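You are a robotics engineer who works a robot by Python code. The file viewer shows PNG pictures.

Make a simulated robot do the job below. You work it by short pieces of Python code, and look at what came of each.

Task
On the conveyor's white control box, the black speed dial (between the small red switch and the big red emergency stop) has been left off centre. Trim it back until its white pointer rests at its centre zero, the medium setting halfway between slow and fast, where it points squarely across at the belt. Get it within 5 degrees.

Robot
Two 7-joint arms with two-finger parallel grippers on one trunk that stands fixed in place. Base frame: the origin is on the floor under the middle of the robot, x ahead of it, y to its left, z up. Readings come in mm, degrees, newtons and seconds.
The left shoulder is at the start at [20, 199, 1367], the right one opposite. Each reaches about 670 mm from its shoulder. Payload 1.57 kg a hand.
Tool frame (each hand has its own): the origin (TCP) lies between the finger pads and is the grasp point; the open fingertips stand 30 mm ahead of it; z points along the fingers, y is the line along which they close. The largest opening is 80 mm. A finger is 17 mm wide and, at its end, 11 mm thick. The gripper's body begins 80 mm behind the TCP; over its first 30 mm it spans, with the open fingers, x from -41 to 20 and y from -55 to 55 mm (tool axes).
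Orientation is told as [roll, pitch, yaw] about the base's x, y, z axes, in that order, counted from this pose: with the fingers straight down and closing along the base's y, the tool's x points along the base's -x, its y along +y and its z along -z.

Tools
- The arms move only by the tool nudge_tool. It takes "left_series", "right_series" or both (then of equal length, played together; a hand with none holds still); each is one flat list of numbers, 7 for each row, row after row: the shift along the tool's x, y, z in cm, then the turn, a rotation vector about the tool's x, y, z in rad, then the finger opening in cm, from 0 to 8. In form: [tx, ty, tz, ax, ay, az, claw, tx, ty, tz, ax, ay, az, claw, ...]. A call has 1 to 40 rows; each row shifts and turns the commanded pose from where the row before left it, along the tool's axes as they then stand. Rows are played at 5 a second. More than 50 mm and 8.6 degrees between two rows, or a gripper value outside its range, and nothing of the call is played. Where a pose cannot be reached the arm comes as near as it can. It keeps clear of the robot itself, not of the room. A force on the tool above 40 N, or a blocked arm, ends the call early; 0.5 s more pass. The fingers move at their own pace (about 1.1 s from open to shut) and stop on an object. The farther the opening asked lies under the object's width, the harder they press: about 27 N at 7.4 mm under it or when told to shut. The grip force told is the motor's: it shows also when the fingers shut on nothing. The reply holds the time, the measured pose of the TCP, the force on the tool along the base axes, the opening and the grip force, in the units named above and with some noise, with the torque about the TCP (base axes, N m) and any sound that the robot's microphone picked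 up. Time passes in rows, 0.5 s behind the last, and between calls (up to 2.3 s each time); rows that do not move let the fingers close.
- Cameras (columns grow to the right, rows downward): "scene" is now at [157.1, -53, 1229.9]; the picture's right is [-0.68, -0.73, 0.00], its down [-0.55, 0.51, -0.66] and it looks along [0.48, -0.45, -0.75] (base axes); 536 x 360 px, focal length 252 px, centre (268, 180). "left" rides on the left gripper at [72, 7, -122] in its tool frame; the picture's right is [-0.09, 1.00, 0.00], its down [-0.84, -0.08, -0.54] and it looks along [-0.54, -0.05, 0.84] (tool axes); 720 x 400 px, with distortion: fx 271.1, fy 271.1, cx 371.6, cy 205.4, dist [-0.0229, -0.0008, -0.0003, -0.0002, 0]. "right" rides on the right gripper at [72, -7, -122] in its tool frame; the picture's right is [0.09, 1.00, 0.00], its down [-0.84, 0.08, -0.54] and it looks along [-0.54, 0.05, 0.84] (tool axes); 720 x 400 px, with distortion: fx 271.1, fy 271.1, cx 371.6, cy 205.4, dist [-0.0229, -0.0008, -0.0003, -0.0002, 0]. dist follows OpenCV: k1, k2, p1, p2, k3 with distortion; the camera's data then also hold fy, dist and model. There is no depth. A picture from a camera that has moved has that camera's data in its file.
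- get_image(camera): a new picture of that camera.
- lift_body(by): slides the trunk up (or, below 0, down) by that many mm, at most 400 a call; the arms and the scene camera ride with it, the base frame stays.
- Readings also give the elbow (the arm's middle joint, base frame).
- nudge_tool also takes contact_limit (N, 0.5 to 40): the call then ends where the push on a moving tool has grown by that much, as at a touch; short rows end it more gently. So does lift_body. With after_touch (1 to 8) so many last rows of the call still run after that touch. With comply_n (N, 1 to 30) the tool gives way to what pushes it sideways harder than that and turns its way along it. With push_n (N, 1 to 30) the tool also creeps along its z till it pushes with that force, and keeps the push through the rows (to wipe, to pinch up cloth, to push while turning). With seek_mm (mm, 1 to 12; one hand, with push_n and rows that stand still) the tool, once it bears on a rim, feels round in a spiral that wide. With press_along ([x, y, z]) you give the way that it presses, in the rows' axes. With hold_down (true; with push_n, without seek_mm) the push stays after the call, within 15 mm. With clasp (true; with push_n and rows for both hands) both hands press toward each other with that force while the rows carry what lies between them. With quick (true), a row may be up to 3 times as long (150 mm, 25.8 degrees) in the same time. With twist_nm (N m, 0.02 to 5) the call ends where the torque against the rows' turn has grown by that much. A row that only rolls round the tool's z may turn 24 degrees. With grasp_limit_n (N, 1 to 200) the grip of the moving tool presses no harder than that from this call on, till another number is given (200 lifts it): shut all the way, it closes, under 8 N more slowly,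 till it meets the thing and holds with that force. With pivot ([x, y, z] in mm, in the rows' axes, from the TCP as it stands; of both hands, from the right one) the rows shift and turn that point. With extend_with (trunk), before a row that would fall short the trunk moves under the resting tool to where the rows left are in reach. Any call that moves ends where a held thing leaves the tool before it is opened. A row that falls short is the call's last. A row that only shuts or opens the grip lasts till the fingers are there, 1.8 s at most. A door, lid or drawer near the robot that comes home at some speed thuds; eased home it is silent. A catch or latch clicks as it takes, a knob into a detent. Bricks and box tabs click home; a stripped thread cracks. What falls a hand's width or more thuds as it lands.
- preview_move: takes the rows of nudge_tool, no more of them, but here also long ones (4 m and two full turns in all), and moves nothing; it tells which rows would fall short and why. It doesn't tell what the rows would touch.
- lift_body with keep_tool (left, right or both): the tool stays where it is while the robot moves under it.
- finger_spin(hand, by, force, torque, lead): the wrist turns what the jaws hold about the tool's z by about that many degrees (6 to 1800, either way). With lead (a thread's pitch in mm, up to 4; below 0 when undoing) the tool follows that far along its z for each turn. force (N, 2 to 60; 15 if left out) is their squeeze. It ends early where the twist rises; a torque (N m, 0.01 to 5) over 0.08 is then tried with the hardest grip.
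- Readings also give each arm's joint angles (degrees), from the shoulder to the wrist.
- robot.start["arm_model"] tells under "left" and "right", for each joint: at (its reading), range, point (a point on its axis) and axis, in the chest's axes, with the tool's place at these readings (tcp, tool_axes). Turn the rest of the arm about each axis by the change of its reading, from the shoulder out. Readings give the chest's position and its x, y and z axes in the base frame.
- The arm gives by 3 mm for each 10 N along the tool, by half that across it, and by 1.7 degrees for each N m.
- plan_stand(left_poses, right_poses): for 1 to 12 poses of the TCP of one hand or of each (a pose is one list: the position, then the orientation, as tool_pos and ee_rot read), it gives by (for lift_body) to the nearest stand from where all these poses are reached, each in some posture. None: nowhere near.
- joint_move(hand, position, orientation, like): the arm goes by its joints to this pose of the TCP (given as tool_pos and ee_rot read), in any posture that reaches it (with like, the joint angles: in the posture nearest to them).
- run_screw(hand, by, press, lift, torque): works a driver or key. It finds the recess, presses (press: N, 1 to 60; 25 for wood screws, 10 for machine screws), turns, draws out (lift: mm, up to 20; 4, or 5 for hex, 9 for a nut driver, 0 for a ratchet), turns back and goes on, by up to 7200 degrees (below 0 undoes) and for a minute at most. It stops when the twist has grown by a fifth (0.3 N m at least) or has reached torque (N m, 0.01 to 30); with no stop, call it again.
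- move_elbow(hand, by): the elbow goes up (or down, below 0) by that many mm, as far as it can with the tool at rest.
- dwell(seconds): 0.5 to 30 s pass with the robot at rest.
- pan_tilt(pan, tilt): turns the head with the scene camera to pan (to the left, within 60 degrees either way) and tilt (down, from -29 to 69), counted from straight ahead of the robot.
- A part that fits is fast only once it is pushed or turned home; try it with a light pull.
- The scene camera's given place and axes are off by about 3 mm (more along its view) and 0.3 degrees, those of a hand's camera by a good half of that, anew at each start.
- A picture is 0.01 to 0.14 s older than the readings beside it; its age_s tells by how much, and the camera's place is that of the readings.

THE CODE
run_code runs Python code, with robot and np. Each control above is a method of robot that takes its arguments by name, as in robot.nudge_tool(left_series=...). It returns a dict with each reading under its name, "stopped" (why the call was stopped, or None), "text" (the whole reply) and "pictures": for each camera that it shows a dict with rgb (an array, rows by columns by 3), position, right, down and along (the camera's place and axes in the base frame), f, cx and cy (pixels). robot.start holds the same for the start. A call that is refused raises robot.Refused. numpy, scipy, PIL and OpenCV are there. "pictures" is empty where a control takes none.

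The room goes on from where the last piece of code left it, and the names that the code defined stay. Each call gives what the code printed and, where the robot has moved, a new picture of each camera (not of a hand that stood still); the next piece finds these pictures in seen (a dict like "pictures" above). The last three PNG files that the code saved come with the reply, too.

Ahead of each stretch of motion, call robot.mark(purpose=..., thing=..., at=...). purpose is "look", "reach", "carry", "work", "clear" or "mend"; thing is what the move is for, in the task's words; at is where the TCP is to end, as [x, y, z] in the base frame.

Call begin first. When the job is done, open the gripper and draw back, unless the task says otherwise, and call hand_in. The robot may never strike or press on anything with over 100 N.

Request:
begin()

```text
The code runs in /workdir/runs/start0.
time: 0.0
left_tool_pos: [396.8, 294.6, 1080.2]
left_ee_rot: [0.0, 0.0, 0.0]
left_wrist_force: [0.8, 0.3, 0.5]
left_torque: [0.02, -0.01, 0.03]
left_opening: 79.7
left_grasp_force: 0.0
left_joint angles: [61.6, 47.1, -61.4, 75.1, 70.0, -91.6, 22.9]
left_elbow: [184.9, 358.1, 1293.2]
right_tool_pos: [214.4, -275.4, 1008.8]
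right_ee_rot: [0.0, 0.0, 0.1]
right_wrist_force: [-0.5, 0.7, 0.2]
right_torque: [0.01, -0.01, 0.0]
right_opening: 80.0
right_grasp_force: 0.1
right_joint angles: [-8.8, 53.7, -13.0, 126.0, 48.0, -94.5, 35.5]
right_elbow: [25.1, -388.4, 1220.2]
trunk travel left (down, up): [-742.0, 498.0]
chest position: [0.1, 0.9, 1367.4]
chest axes: [[1.0, 0.0, 0.0], [0.0, 1.0, 0.0], [0.0, 0.0, 1.0]]
head pan, tilt: [-42.8, 48.9]
at 0 s; pictures: scene, right, left
```

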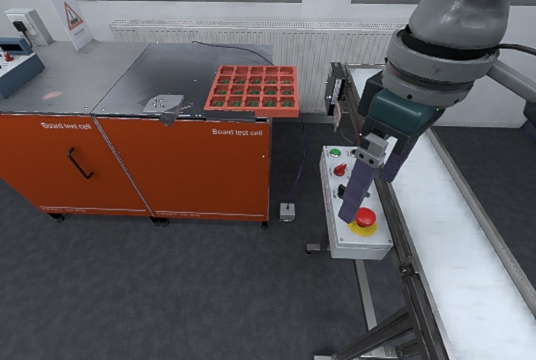

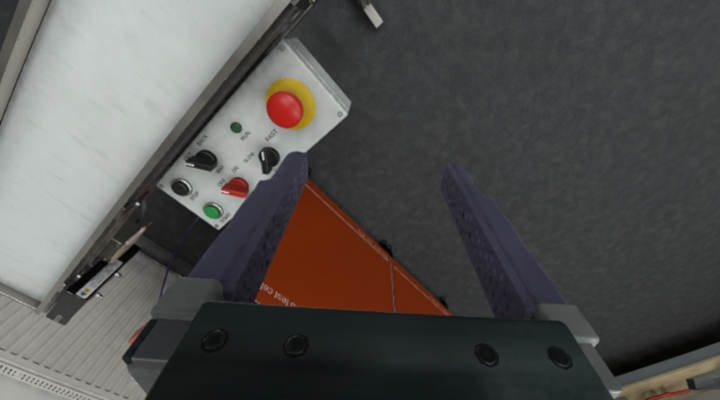

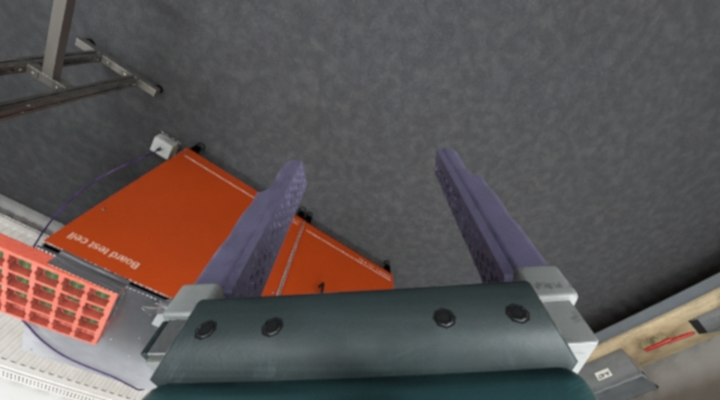

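```python
import cv2
from PIL import Image
S=robot.start
print(S.keys())
P=S['pictures']
for k,v in P.items():
    print(k,{a:b for a,b in v.items() if a!='rgb'})
def crop(p,box,s,name):
    im=Image.fromarray(p['rgb']).crop(box)
    im=im.resize((im.width*s,im.height*s),Image.BICUBIC); im.save(name)
crop(P['right'],(150,30,360,240),5,'a.png')
crop(P['scene'],(300,130,420,270),7,'b.png')
print(S['arm_model'])
```

```text
dict_keys(['stopped', 'text', 'time', 'left_tool_pos', 'left_ee_rot', 'left_wrist_force', 'left_torque', 'left_opening', 'left_grasp_force', 'left_joint angles', 'left_elbow', 'right_tool_pos', 'right_ee_rot', 'right_wrist_force', 'right_torque', 'right_opening', 'right_grasp_force', 'right_joint angles', 'right_elbow', 'trunk travel left (down, up)', 'chest position', 'chest axes', 'head pan, tilt', 'pictures', 'arm_model'])
scene {'position': array([ 157.1,  -53. , 1229.9]), 'right': array([-0.679 , -0.7341,  0.    ]), 'down': array([-0.553 ,  0.5115, -0.6577]), 'along': array([ 0.4828, -0.4466, -0.7533]), 'f': 252.0, 'cx': 268.0, 'cy': 180.0, 'age_s': 0.042}
right {'position': array([ 141.4, -281.1, 1130.9]), 'right': array([-9.410e-02,  9.955e-01, -3.000e-04]), 'down': array([0.836 , 0.0791, 0.5431]), 'along': array([ 0.5408,  0.0508, -0.8397]), 'f': 271.1, 'cx': 371.6, 'cy': 205.4, 'fy': 271.1, 'dist': array([-0.0229, -0.0008, -0.0003, -0.0002,  0.    ]), 'model': 'radial', 'age_s': 0.032}
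left {'position': array([ 325.4,  301.8, 1202.5]), 'right': array([ 9.160e-02,  9.958e-01, -5.000e-04]), 'down': array([ 0.8371, -0.0767,  0.5415]), 'along': array([ 0.5392, -0.0501, -0.8407]), 'f': 271.1, 'cx': 371.6, 'cy': 205.4, 'fy': 271.1, 'dist': array([-0.0229, -0.0008, -0.0003, -0.0002,  0.    ]), 'model': 'radial', 'age_s': 0.03}
{'left': {'at': [61.6, 47.13, -61.4, 75.13, 69.98, -91.61, 22.92], 'range': [[-66.0, 170.0], [-23.0, 147.0], [-147.0, 147.0], [2.0, 144.0], [-164.0, 164.0], [-115.0, 115.0], [-172.0, 172.0]], 'point': [[20.0, 137.8, 0.0], [20.0, 198.9, 0.0], [62.9, 251.5, -23.2], [183.9, 358.6, -74.4], [258.8, 353.7, -81.4], [397.1, 295.2, -77.1], [397.1, 295.2, -132.1]], 'axis': [[0.0, -1.0, 0.0], [0.4756, 0.0, 0.8797], [-0.5985, -0.7329, 0.3236], [-0.109, -0.3257, -0.9392], [-0.9207, 0.3892, -0.0282], [-0.3894, -0.9211, 0.0], [0.0, 0.0, 1.0]], 'slides': [False, False, False, False, False, False, False], 'tcp': [397.1, 295.2, -287.1], 'tool_axes': [[-1.0, -0.0001, 0.0], [-0.0001, 1.0, 0.0], [0.0, 0.0, -1.0]]}, 'right': {'at': [-8.84, 53.7, -12.96, 125.97, 48.02, -94.49, 35.55], 'range': [[-66.0, 170.0], [-23.0, 147.0], [-147.0, 147.0], [2.0, 144.0], [-164.0, 164.0], [-115.0, 115.0], [-172.0, 172.0]], 'point': [[20.0, -137.8, 0.0], [20.0, -198.9, 0.0], [13.5, -256.8, -42.0], [22.7, -388.2, -148.5], [92.5, -362.2, -160.5], [214.1, -275.0, -148.8], [214.1, -275.1, -203.8]], 'axis': [[0.0, -1.0, 0.0], [-0.9881, 0.0, 0.1537], [-0.091, -0.8059, -0.585], [0.3423, -0.577, 0.7416], [0.8103, 0.5808, 0.0779], [0.5826, -0.8128, 0.0007], [0.0001, -0.0008, -1.0]], 'slides': [False, False, False, False, False, False, False], 'tcp': [214.1, -275.2, -358.8], 'tool_axes': [[-1.0, -0.0014, -0.0001], [-0.0014, 1.0, -0.0008], [0.0001, -0.0008, -1.0]]}}
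at 0 s; pictures: a.png, b.png
```

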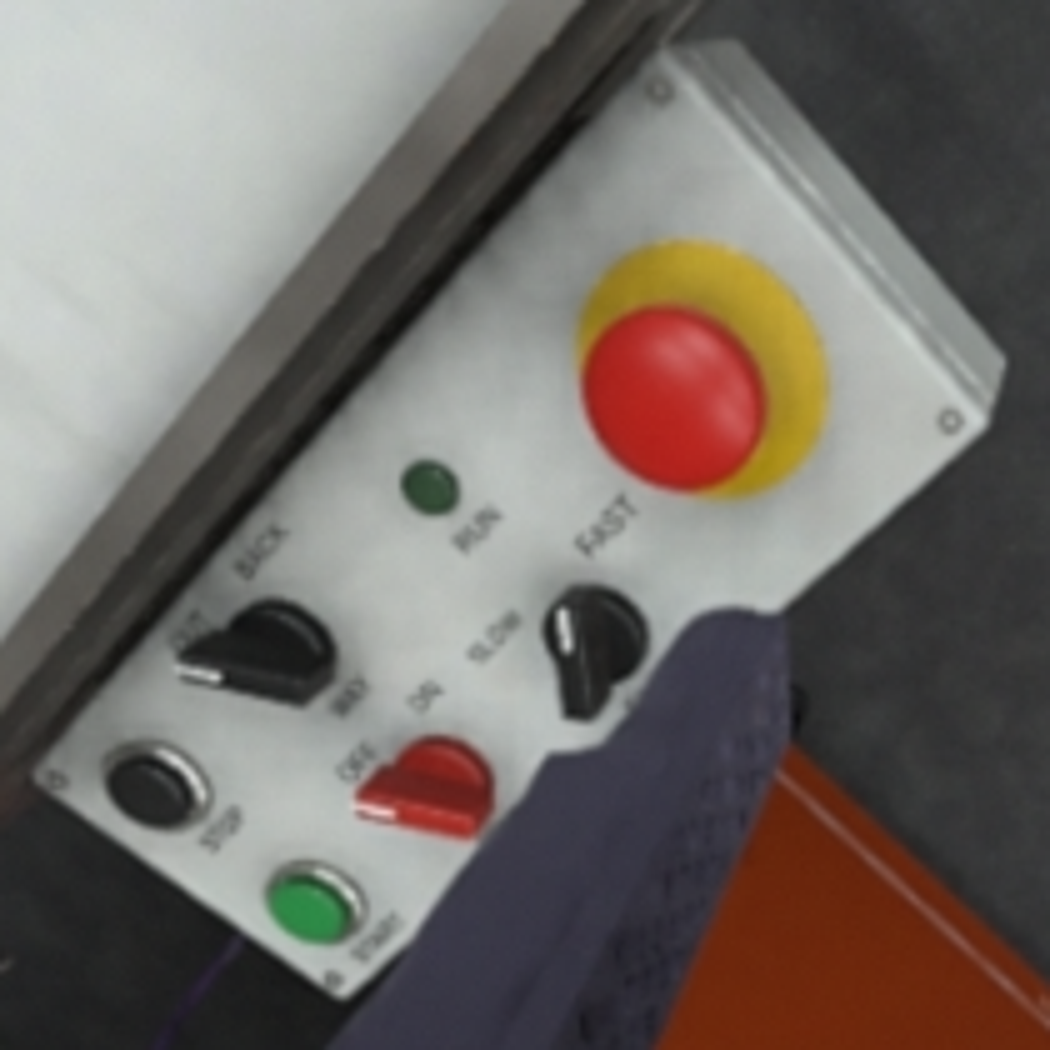

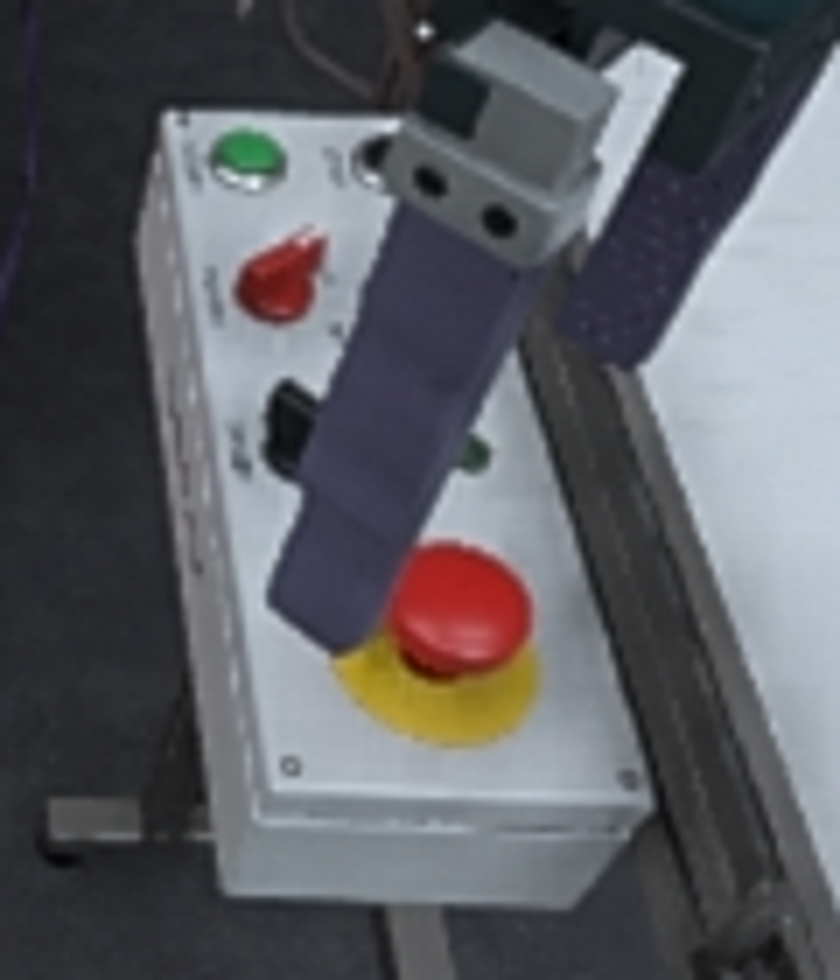

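```python
def ray(p,u,v):
    if 'dist' in p:
        K=np.array([[p['f'],0,p['cx']],[0,p['fy'],p['cy']],[0,0,1]])
        x,y=cv2.undistortPoints(np.array([[[u,v]]],float),K,np.array(p['dist'],float))[0,0]
    else:
        x,y=(u-p['cx'])/p['f'],(v-p['cy'])/p['f']
    d=x*np.array(p['right'])+y*np.array(p['down'])+np.array(p['along'])
    return np.array(p['position'],float),d/np.linalg.norm(d)
def tri(rs):
    A=np.zeros((3,3));b=np.zeros(3)
    for o,d in rs:
        M=np.eye(3)-np.outer(d,d);A+=M;b+=M@o
    X=np.linalg.solve(A,b)
    return X,[np.linalg.norm(np.cross(X-o,d)) for o,d in rs]
def onz(p,u,v,z):
    o,d=ray(p,u,v);return o+d*(z-o[2])/d[2]
def proj(p,X):
    q=np.array(X,float)-p['position']
    x,y=q@p['right']/(q@p['along']),q@p['down']/(q@p['along'])
    if 'dist' in p:
        k1,k2,p1,p2,k3=p['dist'];r2=x*x+y*y;k=1+k1*r2+k2*r2*r2
        x,y=x*k+2*p1*x*y+p2*(r2+2*x*x),y*k+p1*(r2+2*y*y)+2*p2*x*y
    return np.array([p['cx']+p['f']*x,p['cy']+p['f']*y])
A=lambda x,y:(150+(x+.5)/5-.5,30+(y+.5)/5-.5)
B=lambda x,y:(300+(x+.5)/7-.5,130+(y+.5)/7-.5)
for n,a,b in [('s1',(950,421),(291,766)),('s2',(659,92),(629,778)),('s3',(334,980),(183,119)),('green',(310,908),(247,151)),('estop',(673,398),(460,605)),('run',(430,488),(470,452)),('redptr',(362,810),(312,232))]:
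    print(n,tri([ray(P['right'],*A(*a)),ray(P['scene'],*B(*b))]))
```

```text
s1 (array([ 231.09137687, -312.22194829,  793.67055303]), [np.float64(1.1399814794443077), np.float64(1.1399814794442875)])
s2 (array([ 166.6398952 , -377.77975033,  792.27724125]), [np.float64(1.2127310405146245), np.float64(1.2127310405146619)])
s3 (array([ 419.12215654, -499.51666271,  794.01124064]), [np.float64(0.17123168607063413), np.float64(0.1712316860706275)])
green (array([ 390.19085765, -499.32243638,  796.94307499]), [np.float64(0.6170732241500778), np.float64(0.6170732241499187)])
estop (array([ 225.1455377 , -372.27901904,  817.62895477]), [np.float64(0.9031880666740684), np.float64(0.9031880666741233)])
run (array([ 259.02744148, -442.23681642,  793.41815281]), [np.float64(0.7092323817433795), np.float64(0.7092323817432302)])
redptr (array([ 342.38634021, -466.04371024,  814.11414498]), [np.float64(0.010974297276934945), np.float64(0.010974297276846434)])
at 0 s; pictures: none, as the robot has not moved
```

```python
p=P['right']
for n,a,z in [('s1',(950,421),793),('s2',(659,92),793),('s3',(334,980),793),('s4',(58,779),793),('base c',(598,635),796),('base r',(649,637),796),('ptr tip',(562,606),814),('ptr in',(568,652),814),('tail',(580,718),814),('tail l',(563,715),814),('tail r',(597,715),814),('redc',(443,785),796),('red tip',(358,808),814),('red tail',(475,830),814),('way c',(282,645),796),('yellow c',(703,370),793),('estop e',(590,440),818)]:
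    print(n,onz(p,*A(*a),z).round(1))
crop(P['right'],(245,135,295,185),18,'a.png')
```

```text
s1 [ 230.1 -312.1  793. ]
s2 [ 165.4 -377.4  793. ]
s3 [ 419.8 -500.   793. ]
s4 [ 353.5 -564.8  793. ]
base c [ 293.4 -402.9  796. ]
base r [ 292.7 -389.4  796. ]
ptr tip [ 278.2 -404.4  814. ]
ptr in [ 290.5 -404.4  814. ]
tail [ 308.9 -403.5  814. ]
tail l [ 308.5 -407.8  814. ]
tail r [ 307.7 -399.   814. ]
redc [ 343.4 -451.8  796. ]
red tip [ 341.9 -467.1  814. ]
red tail [ 346.  -436.3  814. ]
way c [ 303.9 -487.8  796. ]
yellow c [ 223.5 -371.5  793. ]
estop e [ 235.3 -391.6  818. ]
at 0 s; pictures: a.png
```

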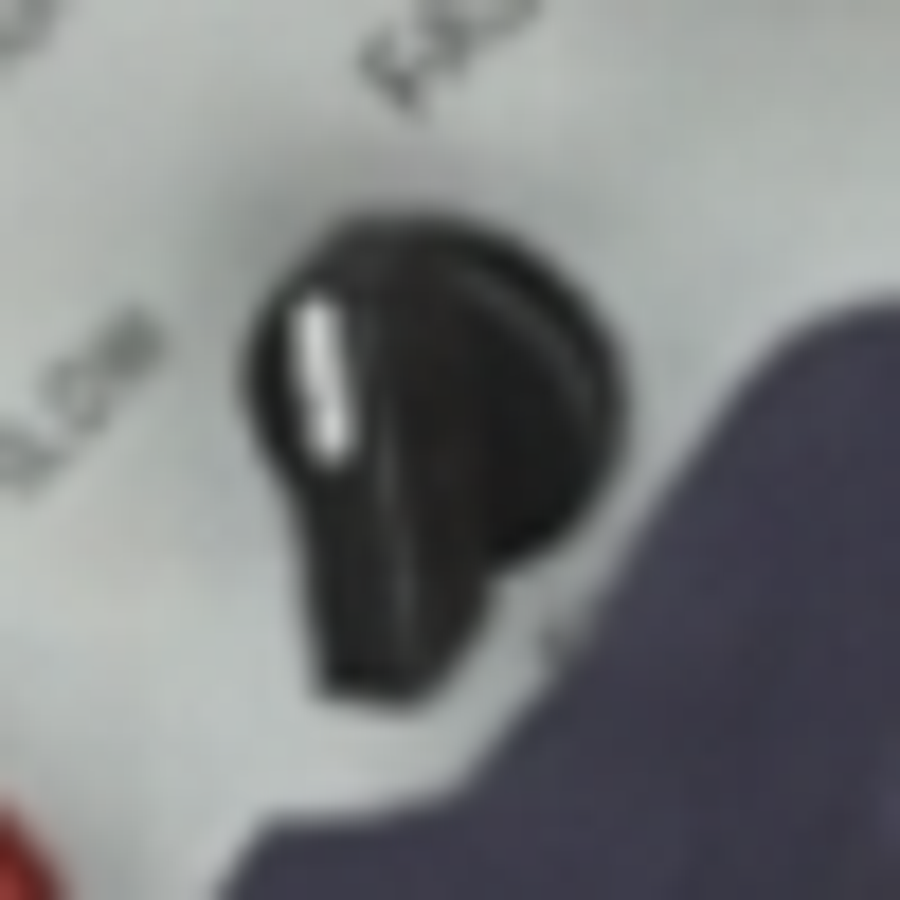

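```python
from scipy.spatial.transform import Rotation as Rot
R0=np.diag([-1.,1,-1])
def Rof(e): return Rot.from_euler('xyz',e,degrees=True).as_matrix()@R0
def rows(p0,e0,p1,e1,g0,g1,n,ease=True):
    p0,p1=np.array(p0,float),np.array(p1,float);Ra,Rb=Rof(e0),Rof(e1)
    w=Rot.from_matrix(Ra.T@Rb).as_rotvec();out=[];pp,Rp=p0,Ra
    for i in range(1,n+1):
        t=i/n;s=t*t*(3-2*t) if ease else t
        pn=p0+(p1-p0)*s;Rn=Ra@Rot.from_rotvec(w*s).as_matrix()
        out+=list(Rp.T@(pn-pp)/10)+list(Rot.from_matrix(Rp.T@Rn).as_rotvec())+[(g0+(g1-g0)*s)/10]
        pp,Rp=pn,Rn
    return [float(x) for x in out]
cp,ce=[293.5,-403.8,872],[0,0,0]
rw=rows(S['right_tool_pos'],S['right_ee_rot'],cp,ce,80,32,10)
pv=robot.preview_move(right_series=rw+rows(cp,ce,[293.5,-403.8,831],ce,32,32,3)+rows([293.5,-403.8,831],ce,[293.5,-403.8,831],[0,0,50],32,32,10))
print(pv['text'])
```

```text
right hand would fall short: row 13 (row 13: the arm is stretched; short by 12.0 mm and 0.0 degrees; the last pose is in reach with the trunk moved by -100.0 mm; with extend_with the robot looks for a place from which the rows are in reach)
at 0 s; pictures: scene
```

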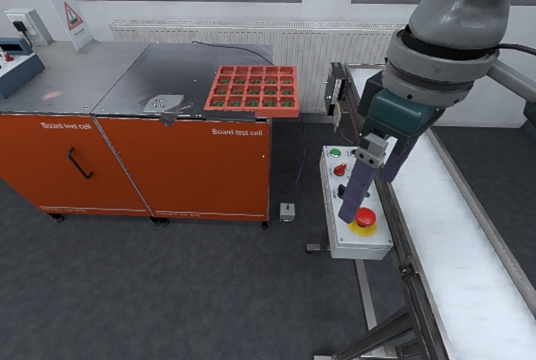

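```python
robot.mark(purpose="reach",thing="black speed dial",at=[293.5,-403.8,872])
r=robot.lift_body(by=-100)
print(r['text'])
rw=rows(r['right_tool_pos'],r['right_ee_rot'],cp,ce,80,32,9)
pv=robot.preview_move(right_series=rw+rows(cp,ce,[293.5,-403.8,828],ce,32,32,3)+rows([293.5,-403.8,828],ce,[293.5,-403.8,828],[0,0,50],32,32,10))
print(pv['text'])
if 'short' not in pv['text'] or 'no row' in pv['text'].lower():
    r=robot.nudge_tool(right_series=rw);print(r['text'])
```

```text
time: 1.8
left_tool_pos: [397.3, 295.1, 980.4]
left_ee_rot: [0.0, 0.0, 0.0]
left_wrist_force: [-0.4, 0.1, -0.1]
left_torque: [0.01, -0.01, 0.0]
left_opening: 79.7
left_grasp_force: 0.0
left_joint angles: [61.6, 47.2, -61.5, 75.1, 70.0, -91.5, 22.9]
left_elbow: [183.4, 358.5, 1194.9]
right_tool_pos: [214.8, -275.4, 909.4]
right_ee_rot: [-0.1, 0.0, 0.1]
right_wrist_force: [0.6, -0.1, -0.4]
right_torque: [0.02, 0.0, -0.01]
right_opening: 80.0
right_grasp_force: 0.2
right_joint angles: [-8.8, 53.7, -12.9, 125.9, 48.1, -94.4, 35.5]
right_elbow: [23.8, -388.6, 1118.3]
trunk travel left (down, up): [-642.0, 598.0]
chest position: [0.5, -0.1, 1267.6]
chest axes: [[1.0, 0.0, 0.0], [0.0, 1.0, 0.0], [0.0, 0.0, 1.0]]
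head pan, tilt: [-42.8, 48.9]
every row is in reach
time: 4.3
left_tool_pos: [397.3, 295.0, 979.9]
left_ee_rot: [0.0, 0.0, 0.0]
left_wrist_force: [0.3, 0.2, -0.2]
left_torque: [0.04, -0.04, -0.02]
left_opening: 79.7
left_grasp_force: 0.0
left_joint angles: [61.6, 47.1, -61.5, 75.1, 70.0, -91.5, 22.9]
left_elbow: [183.4, 358.5, 1194.9]
right_tool_pos: [289.8, -402.8, 870.4]
right_ee_rot: [0.1, -0.1, 0.0]
right_wrist_force: [0.6, 0.3, 0.0]
right_torque: [0.01, -0.02, 0.01]
right_opening: 31.3
right_grasp_force: 0.1
right_joint angles: [10.8, 52.6, -15.1, 79.5, 54.0, -82.3, 0.6]
right_elbow: [73.5, -384.1, 1123.7]
right joints allow a turn about the tool's z of: [250.0, -180.0]
trunk travel left (down, up): [-642.0, 598.0]
chest position: [0.5, -0.1, 1267.6]
chest axes: [[1.0, 0.0, 0.0], [0.0, 1.0, 0.0], [0.0, 0.0, 1.0]]
head pan, tilt: [-42.8, 48.9]
at 4 s; pictures: scene, right, left
```

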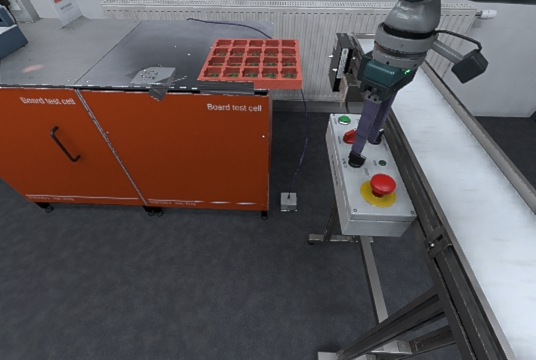

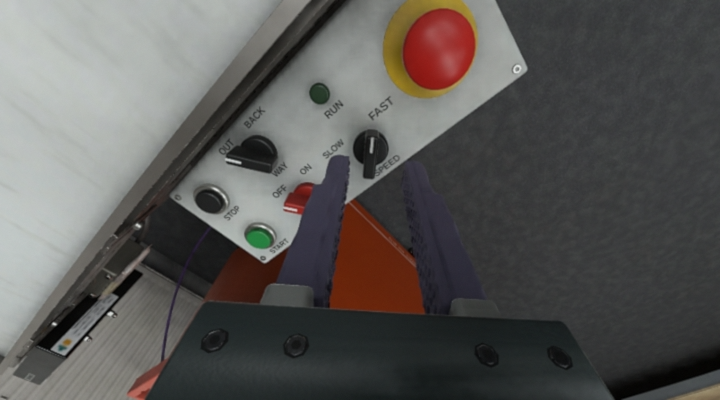

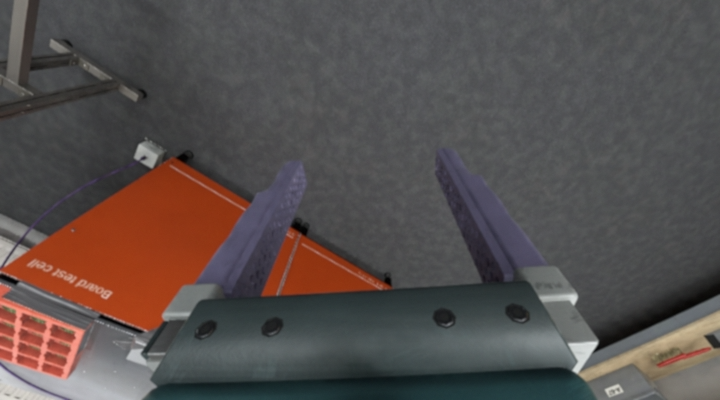

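```python
g=robot.get_image(camera='right');print(g['text']);p1=g['pictures']['right']
s1=robot.get_image(camera='scene')['pictures']['scene']
print({a:b for a,b in p1.items() if a!='rgb'})
print({a:b for a,b in seen['right'].items() if a!='rgb'})
crop(p1,(340,120,410,190),14,'a.png')
crop(s1,(320,100,430,240),8,'b.png')
crop(p1,(160,0,540,280),3,'c.png')
```

```text
taken
{'position': array([ 217.1, -409.3,  991.4]), 'right': array([-9.210e-02,  9.957e-01, -5.000e-04]), 'down': array([0.8355, 0.0776, 0.5438]), 'along': array([ 0.5416,  0.0497, -0.8392]), 'f': 271.1, 'cx': 371.6, 'cy': 205.4, 'fy': 271.1, 'dist': array([-0.0229, -0.0008, -0.0003, -0.0002,  0.    ]), 'model': 'radial', 'age_s': 0.013}
{'position': array([ 217.1, -409.3,  991.4]), 'right': array([-9.210e-02,  9.957e-01, -5.000e-04]), 'down': array([0.8355, 0.0776, 0.5438]), 'along': array([ 0.5416,  0.0497, -0.8392]), 'f': 271.1, 'cx': 371.6, 'cy': 205.4, 'fy': 271.1, 'dist': array([-0.0229, -0.0008, -0.0003, -0.0002,  0.    ]), 'model': 'radial', 'age_s': 0.013}
at 4 s; pictures: a.png, b.png, c.png
```

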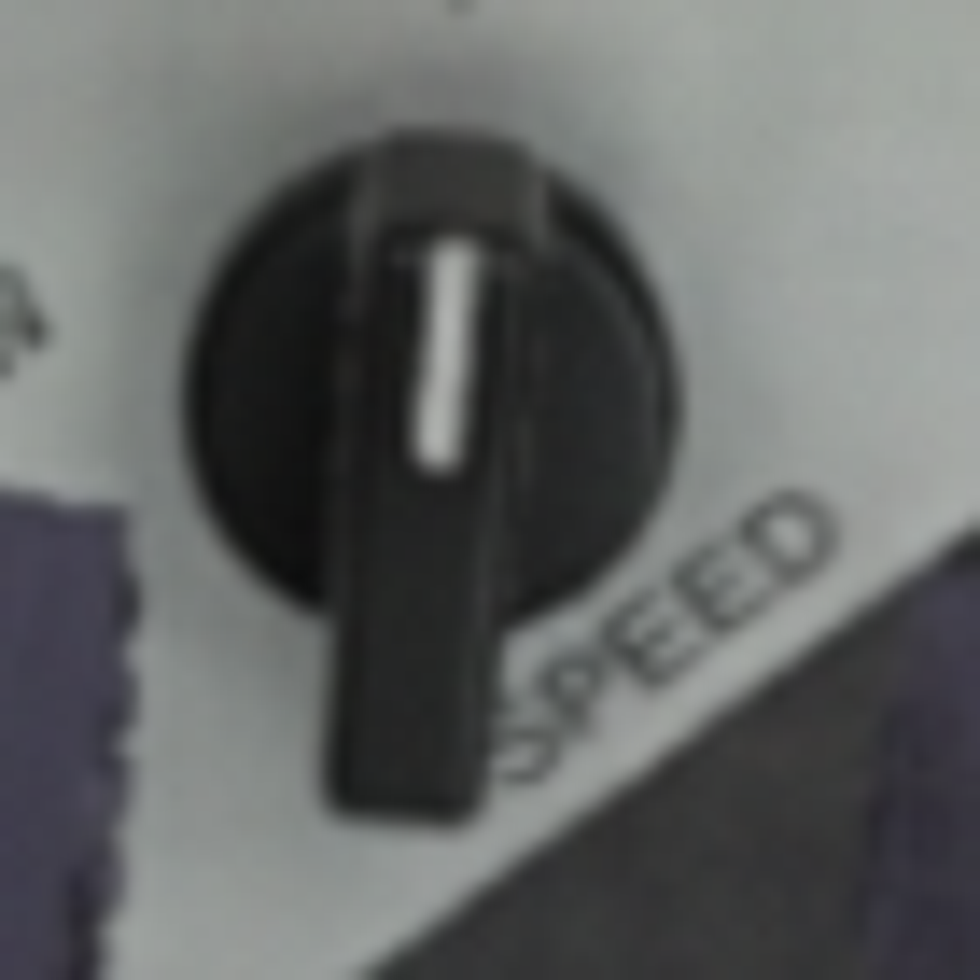

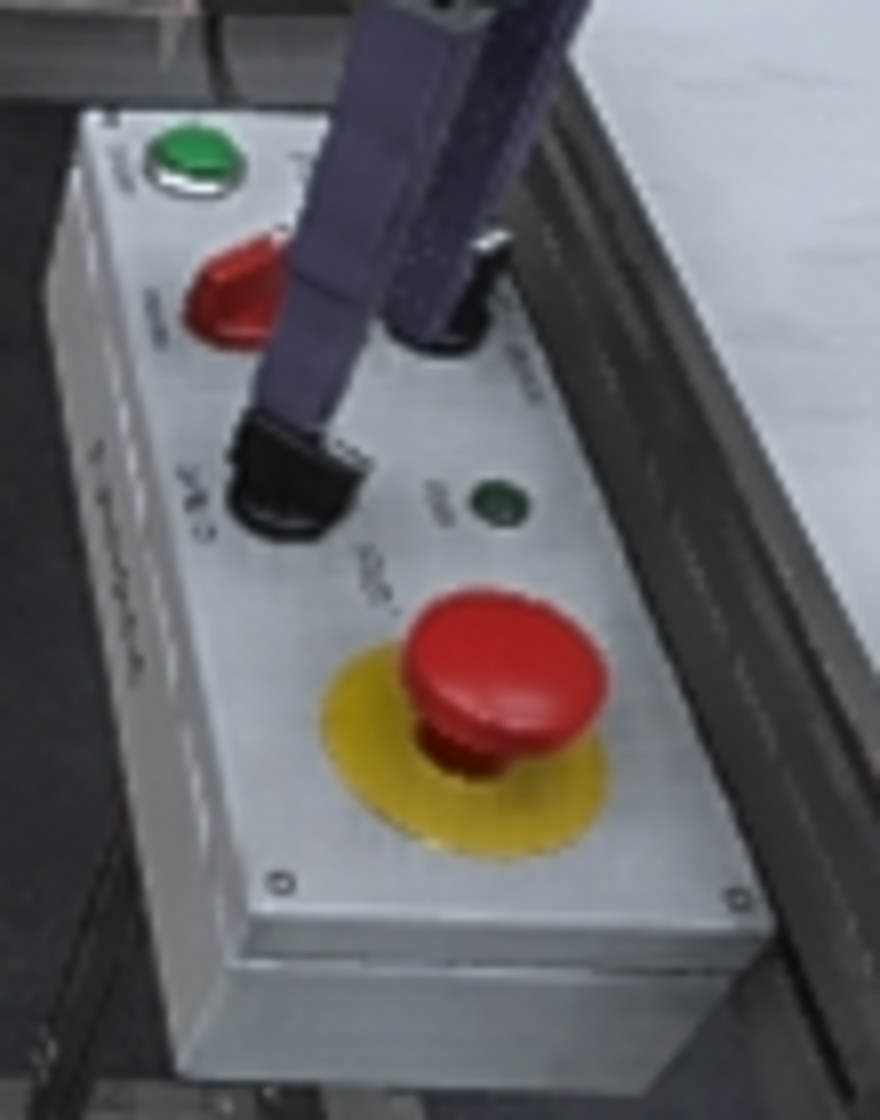

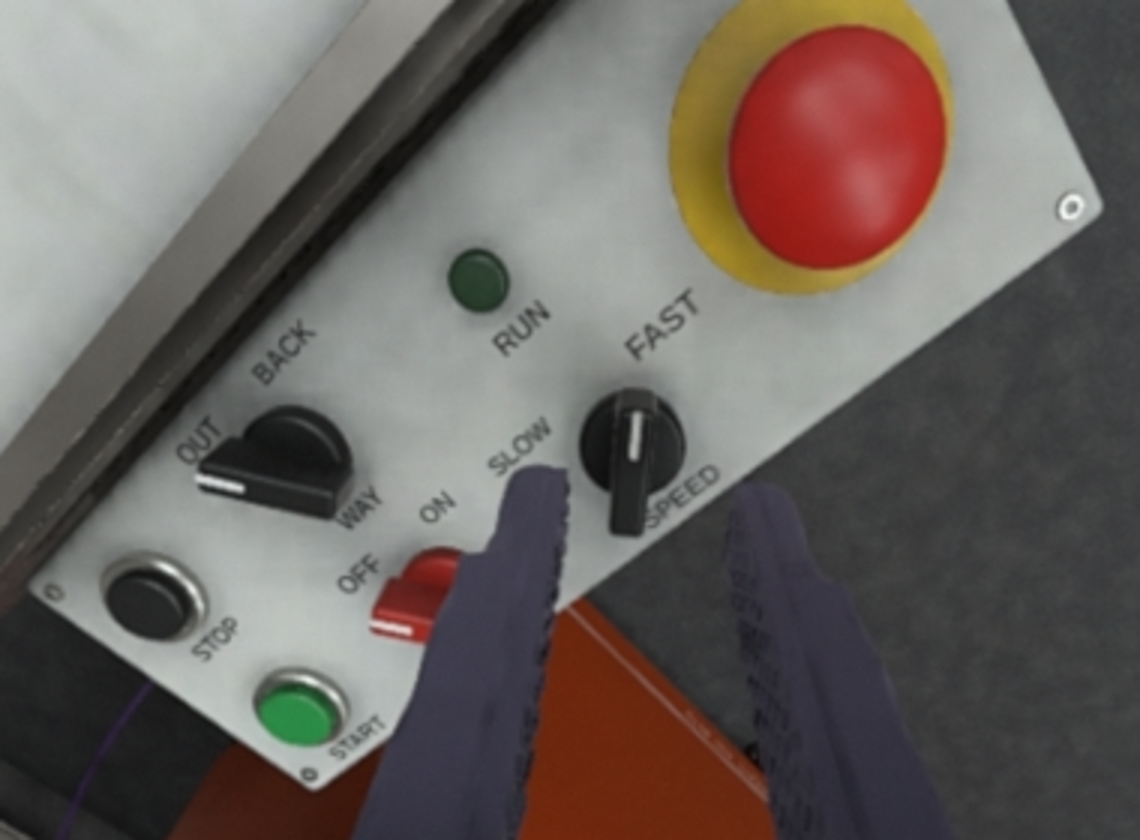

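```python
def C(o,s): return lambda x,y:(o[0]+(x+.5)/s-.5,o[1]+(y+.5)/s-.5)
a1=C((340,120),14);b1=C((320,100),8);c1=C((160,0),3);a0=C((245,135),18)
def T(n,*obs):
    X,e=tri([ray(p,*uv) for p,uv in obs]);print(n,X.round(1),np.round(e,1));return X
p0=P['right']
T('s1',(p0,A(950,421)),(p1,c1(1070,207)))
T('s1',(p0,A(950,421)),(p1,c1(1070,207)),(s1,b1(280,884)),(P['scene'],B(291,766)))
T('s3',(p0,A(334,980)),(p1,c1(309,774)))
T('s4',(p0,A(58,779)),(p1,c1(54,592)))
T('run',(p0,A(430,488)),(p1,c1(479,281)),(s1,b1(499,502)))
T('ptr tip',(p0,a0(313,295)),(p1,a1(453,238)))
T('ptr in',(p0,a0(334,464)),(p1,a1(437,472)))
T('ptr tip',(p0,a0(313,295)),(p1,a1(453,238)),(s1,b1(366,467)))
T('tail',(p0,a0(365,705)),(p1,a1(403,822)),(s1,b1(250,410)))
T('red tip',(p0,A(358,808)),(p1,c1(372,624)))
T('way tip',(p0,A(180,672)),(p1,c1(197,481)),(s1,b1(505,232)))
T('base',(p0,a0(435,398)),(p1,a1(432,395)),(s1,b1(292,495)))
for n,uv,z in [('tip',a1(453,238),814),('in',a1(437,472),814),('tail',a1(403,822),814),('tl',a1(322,790),814),('tr',a1(487,800),814),('bl',a1(180,395),795),('br',a1(684,400),795),('bc',a1(432,395),795),('s1',c1(1070,207),793),('s3',c1(309,774),793),('s4',c1(54,592),793)]:
    print(n,onz(p1,*uv,z).round(1))
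# fingertips
for uv in [c1(568,470),c1(738,485)]:
    print(onz(p1,*uv,870.4-30).round(1))
```

```text
s1 [ 229.2 -312.2  794.1] [0.6 0.6]
s1 [ 230.6 -312.   793.6] [0.6 2.  1.1 1.7]
s3 [ 424.9 -504.   786.2] [0.5 0.5]
s4 [ 366.3 -581.9  772.3] [0.2 0.2]
run [ 258.3 -442.   792.9] [0.3 1.5 1.3]
ptr tip [ 276.6 -403.6  816.5] [0.6 0.6]
ptr in [ 288.4 -403.3  817.3] [0.9 0.9]
ptr tip [ 277.7 -403.8  815.5] [0.2 1.3 1.2]
tail [ 309.1 -403.8  813.3] [1.2 0.7 0.5]
red tip [ 343.5 -468.9  810.3] [0.7 0.7]
way tip [ 303.7 -504.8  814.6] [1.2 0.9 0.2]
base [ 292.2 -403.2  797.2] [0.7 1.  0.3]
tip [ 276.8 -403.7  814. ]
in [ 288.7 -403.4  814. ]
tail [ 308.2 -403.4  814. ]
tl [ 306.8 -407.7  814. ]
tr [ 306.5 -399.1  814. ]
bl [ 293.3 -417.   795. ]
br [ 291.  -389.7  795. ]
bc [ 292.  -403.4  795. ]
s1 [ 228.7 -311.9  793. ]
s3 [ 417.4 -500.5  793. ]
s4 [ 352.1 -565.4  793. ]
[ 281.2 -416.9  840.4]
[ 281.2 -382.9  840.4]
at 4 s; pictures: none, as the robot has not moved
```

```python
def avg(cam,n=6):
    ps=[robot.get_image(camera=cam)['pictures'][cam] for _ in range(n)]
    q=dict(ps[-1]);q['rgb']=np.mean([p['rgb'].astype(float) for p in ps],0).round().astype(np.uint8);return q
p1=avg('right')
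def ov(p,box,s,pts,name,gam=0.6):
    im=Image.fromarray((255*(p['rgb']/255.)**gam).astype(np.uint8)).crop(box);im=np.array(im.resize((im.width*s,im.height*s),Image.BICUBIC))
    for X in pts:
        u,v=proj(p,X);cv2.circle(im,(int((u-box[0]+.5)*s),int((v-box[1]+.5)*s)),3,(0,255,0),-1)
    Image.fromarray(im).save(name)
def tips(r):
    t=np.array(r['right_tool_pos']);R=Rof(r['right_ee_rot']);h=r['right_opening']/2
    return [t+R@np.array([x,sg*(h+y),z]) for sg in(-1,1) for x,y,z in [(8.5,0,30),(-8.5,0,30),(8.5,11,30),(8.5,0,0),(8.5,0,15)]]
ov(p1,(310,120,440,230),8,tips(r),'a.png')
ov(p0,(260,130,500,230),5,tips(S),'b.png')
```

```text
at 4 s; pictures: a.png, b.png
```

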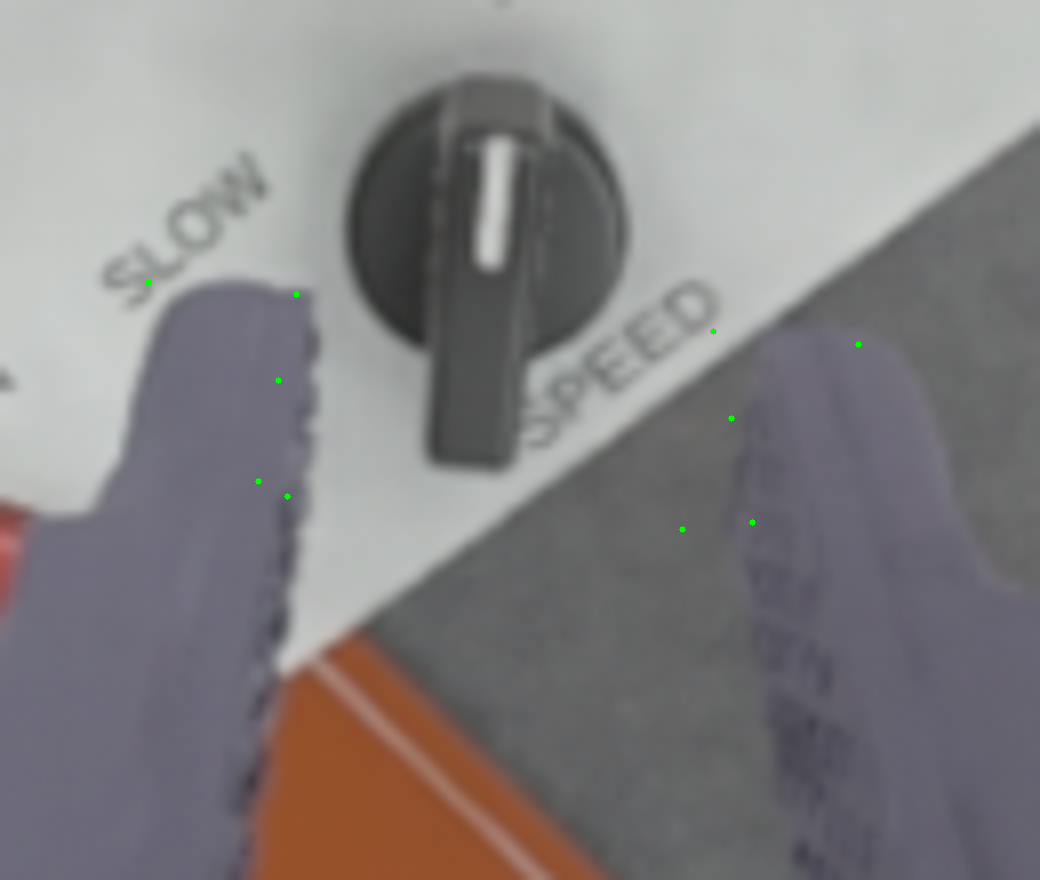

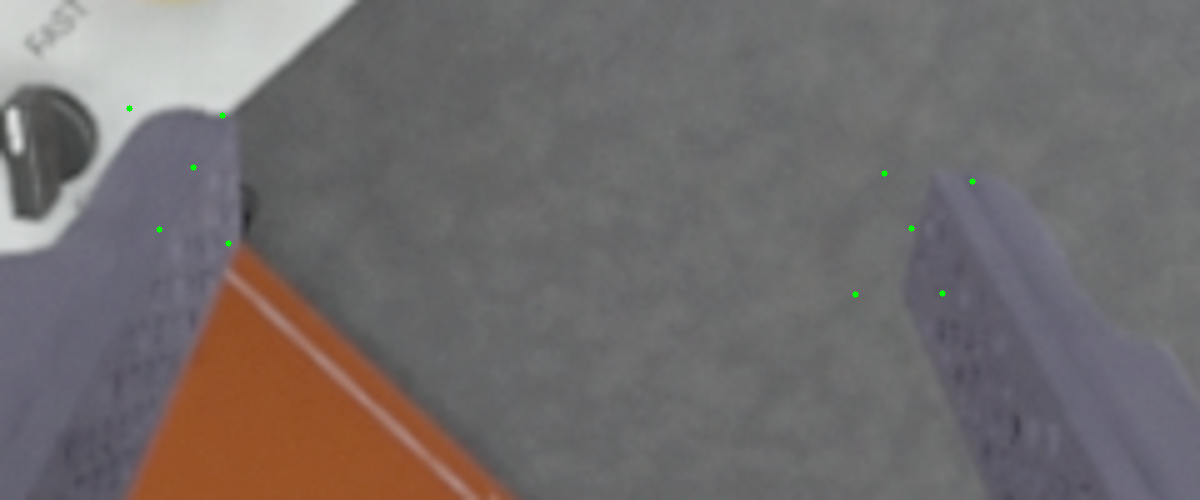

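```python
gp=[292.5,-405.3,832.5];ge=[0,0,0.5]
robot.mark(purpose="reach",thing="black speed dial",at=gp)
r=robot.nudge_tool(right_series=rows(r['right_tool_pos'],[0,0,0],gp,ge,32,24,6),contact_limit=8);print(r['text'])
p2=avg('right');s2=avg('scene')
ov(p2,(310,120,440,230),8,tips(r),'a.png')
crop(s2,(330,125,400,190),14,'b.png')
```

```text
time: 6.4
left_tool_pos: [397.4, 294.8, 981.0]
left_ee_rot: [0.0, 0.0, 0.0]
left_wrist_force: [1.0, -0.7, 0.5]
left_torque: [0.01, -0.03, 0.0]
left_opening: 79.7
left_grasp_force: 0.0
left_joint angles: [61.6, 47.1, -61.5, 75.1, 70.0, -91.5, 22.9]
left_elbow: [183.4, 358.5, 1194.9]
right_tool_pos: [295.3, -406.1, 833.5]
right_ee_rot: [0.2, 0.0, 0.6]
right_wrist_force: [0.6, 0.0, 0.0]
right_torque: [-0.04, -0.03, -0.01]
right_opening: 24.1
right_grasp_force: 0.1
right_joint angles: [14.8, 47.2, -18.5, 67.5, 51.1, -76.4, -5.5]
right_elbow: [86.8, -369.1, 1113.4]
right joints allow a turn about the tool's z of: [240.0, -170.0]
trunk travel left (down, up): [-642.0, 598.0]
chest position: [0.5, -0.1, 1267.6]
chest axes: [[1.0, 0.0, 0.0], [0.0, 1.0, 0.0], [0.0, 0.0, 1.0]]
head pan, tilt: [-42.8, 48.9]
at 6 s; pictures: scene, right, a.png, b.png
```

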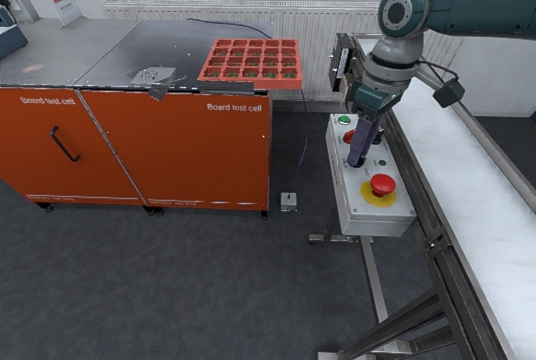

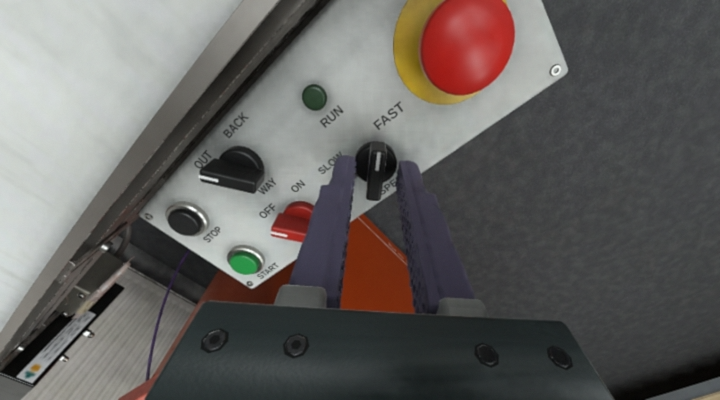

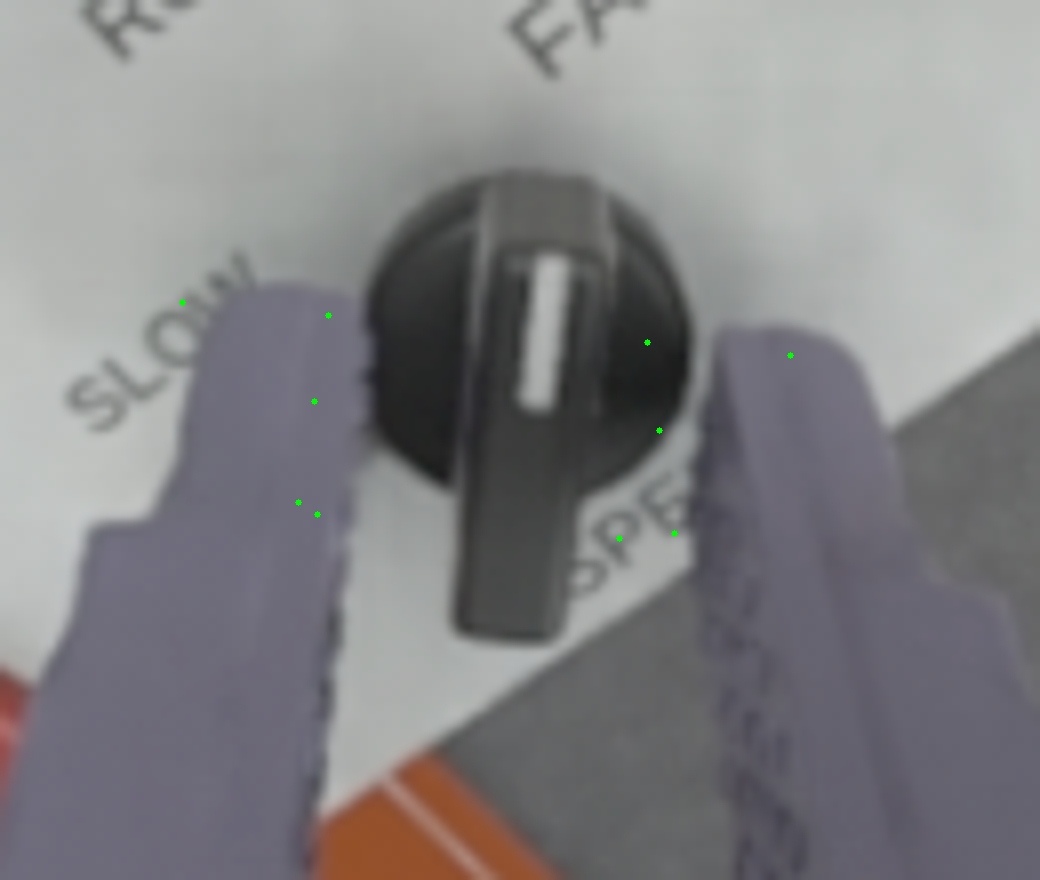

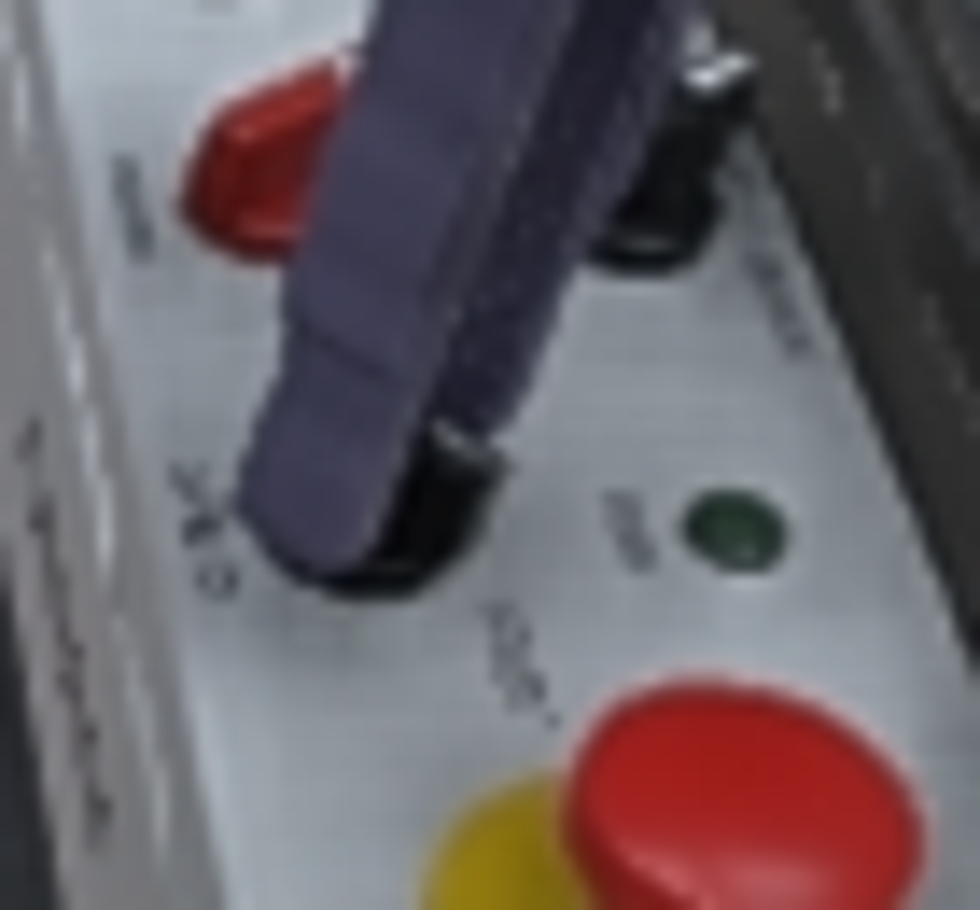

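```python
print({a:b for a,b in p2.items() if a!='rgb'})
print({a:b for a,b in seen['right'].items() if a!='rgb'})
g=robot.get_image(camera='right');print(g.keys());print({a:b for a,b in g['pictures']['right'].items() if a!='rgb'})
print({a:b for a,b in r['pictures'].get('right',{}).items() if a!='rgb'})
p2=avg('right')
a2=C((310,120),8)
for n,uv,z in [('tip',a2(551,253),815),('in',a2(536,411),815),('tail',a2(507,643),815),('bl',a2(368,335),796),('br',a2(694,345),796),('btop',a2(540,170),793),('s1',(555.5,70.5),793),('s3',(249.5,283),793),('s4',(148,216),793),('fl',a2(365,297),803.5),('fr',a2(716,328),803.5)]:
    print(n,onz(p2,*uv,z).round(1))
def ortho(p,c,half,res,z,yaw=0):
    n=int(2*half*res);g=(np.arange(n)+.5)/res-half
    U,V=np.meshgrid(g,-g);a=np.radians(yaw)
    X=np.stack([c[0]+U*np.cos(a)-V*np.sin(a),c[1]+U*np.sin(a)+V*np.cos(a),np.full_like(U,z)],-1)
    uv=proj(p,X.reshape(-1,3)).reshape(2,n,n).astype(np.float32)
    return cv2.remap(p['rgb'],uv[0],uv[1],cv2.INTER_CUBIC)
Image.fromarray(ortho(p2,(292.5,-430),150,3.5,793,135.2)).save('a.png')
ov(p2,(310,120,440,230),8,tips(r),'b.png')
```

```text
{'position': array([ 221.2, -412.8,  955.6]), 'right': array([-0.1036,  0.9946,  0.0033]), 'down': array([0.836 , 0.0852, 0.542 ]), 'along': array([ 0.5388,  0.0589, -0.8403]), 'f': 271.1, 'cx': 371.6, 'cy': 205.4, 'fy': 271.1, 'dist': array([-0.0229, -0.0008, -0.0003, -0.0002,  0.    ]), 'model': 'radial', 'age_s': 0.015}
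{'position': array([ 221.2, -412.8,  955.6]), 'right': array([-0.1036,  0.9946,  0.0033]), 'down': array([0.836 , 0.0852, 0.542 ]), 'along': array([ 0.5388,  0.0589, -0.8403]), 'f': 271.1, 'cx': 371.6, 'cy': 205.4, 'fy': 271.1, 'dist': array([-0.0229, -0.0008, -0.0003, -0.0002,  0.    ]), 'model': 'radial', 'age_s': 0.015}
dict_keys(['stopped', 'text', 'taken', 'pictures'])
{'position': array([ 221.2, -412.8,  955.6]), 'right': array([-0.1036,  0.9946,  0.0033]), 'down': array([0.836 , 0.0852, 0.542 ]), 'along': array([ 0.5388,  0.0589, -0.8403]), 'f': 271.1, 'cx': 371.6, 'cy': 205.4, 'fy': 271.1, 'dist': array([-0.0229, -0.0008, -0.0003, -0.0002,  0.    ]), 'model': 'radial', 'age_s': 0.015}
{}
tip [ 275.9 -402.9  815. ]
in [ 287.8 -402.5  815. ]
tail [ 307.3 -402.5  815. ]
bl [ 291.6 -415.2  796. ]
br [ 289.8 -389.3  796. ]
btop [ 277.8 -403.   793. ]
s1 [ 227.7 -310.1  793. ]
s3 [ 417.3 -499.9  793. ]
s4 [ 351.7 -565.5  793. ]
fl [ 285.2 -415.5  803.5]
fr [ 285.  -389.   803.5]
at 6 s; pictures: a.png, b.png
```

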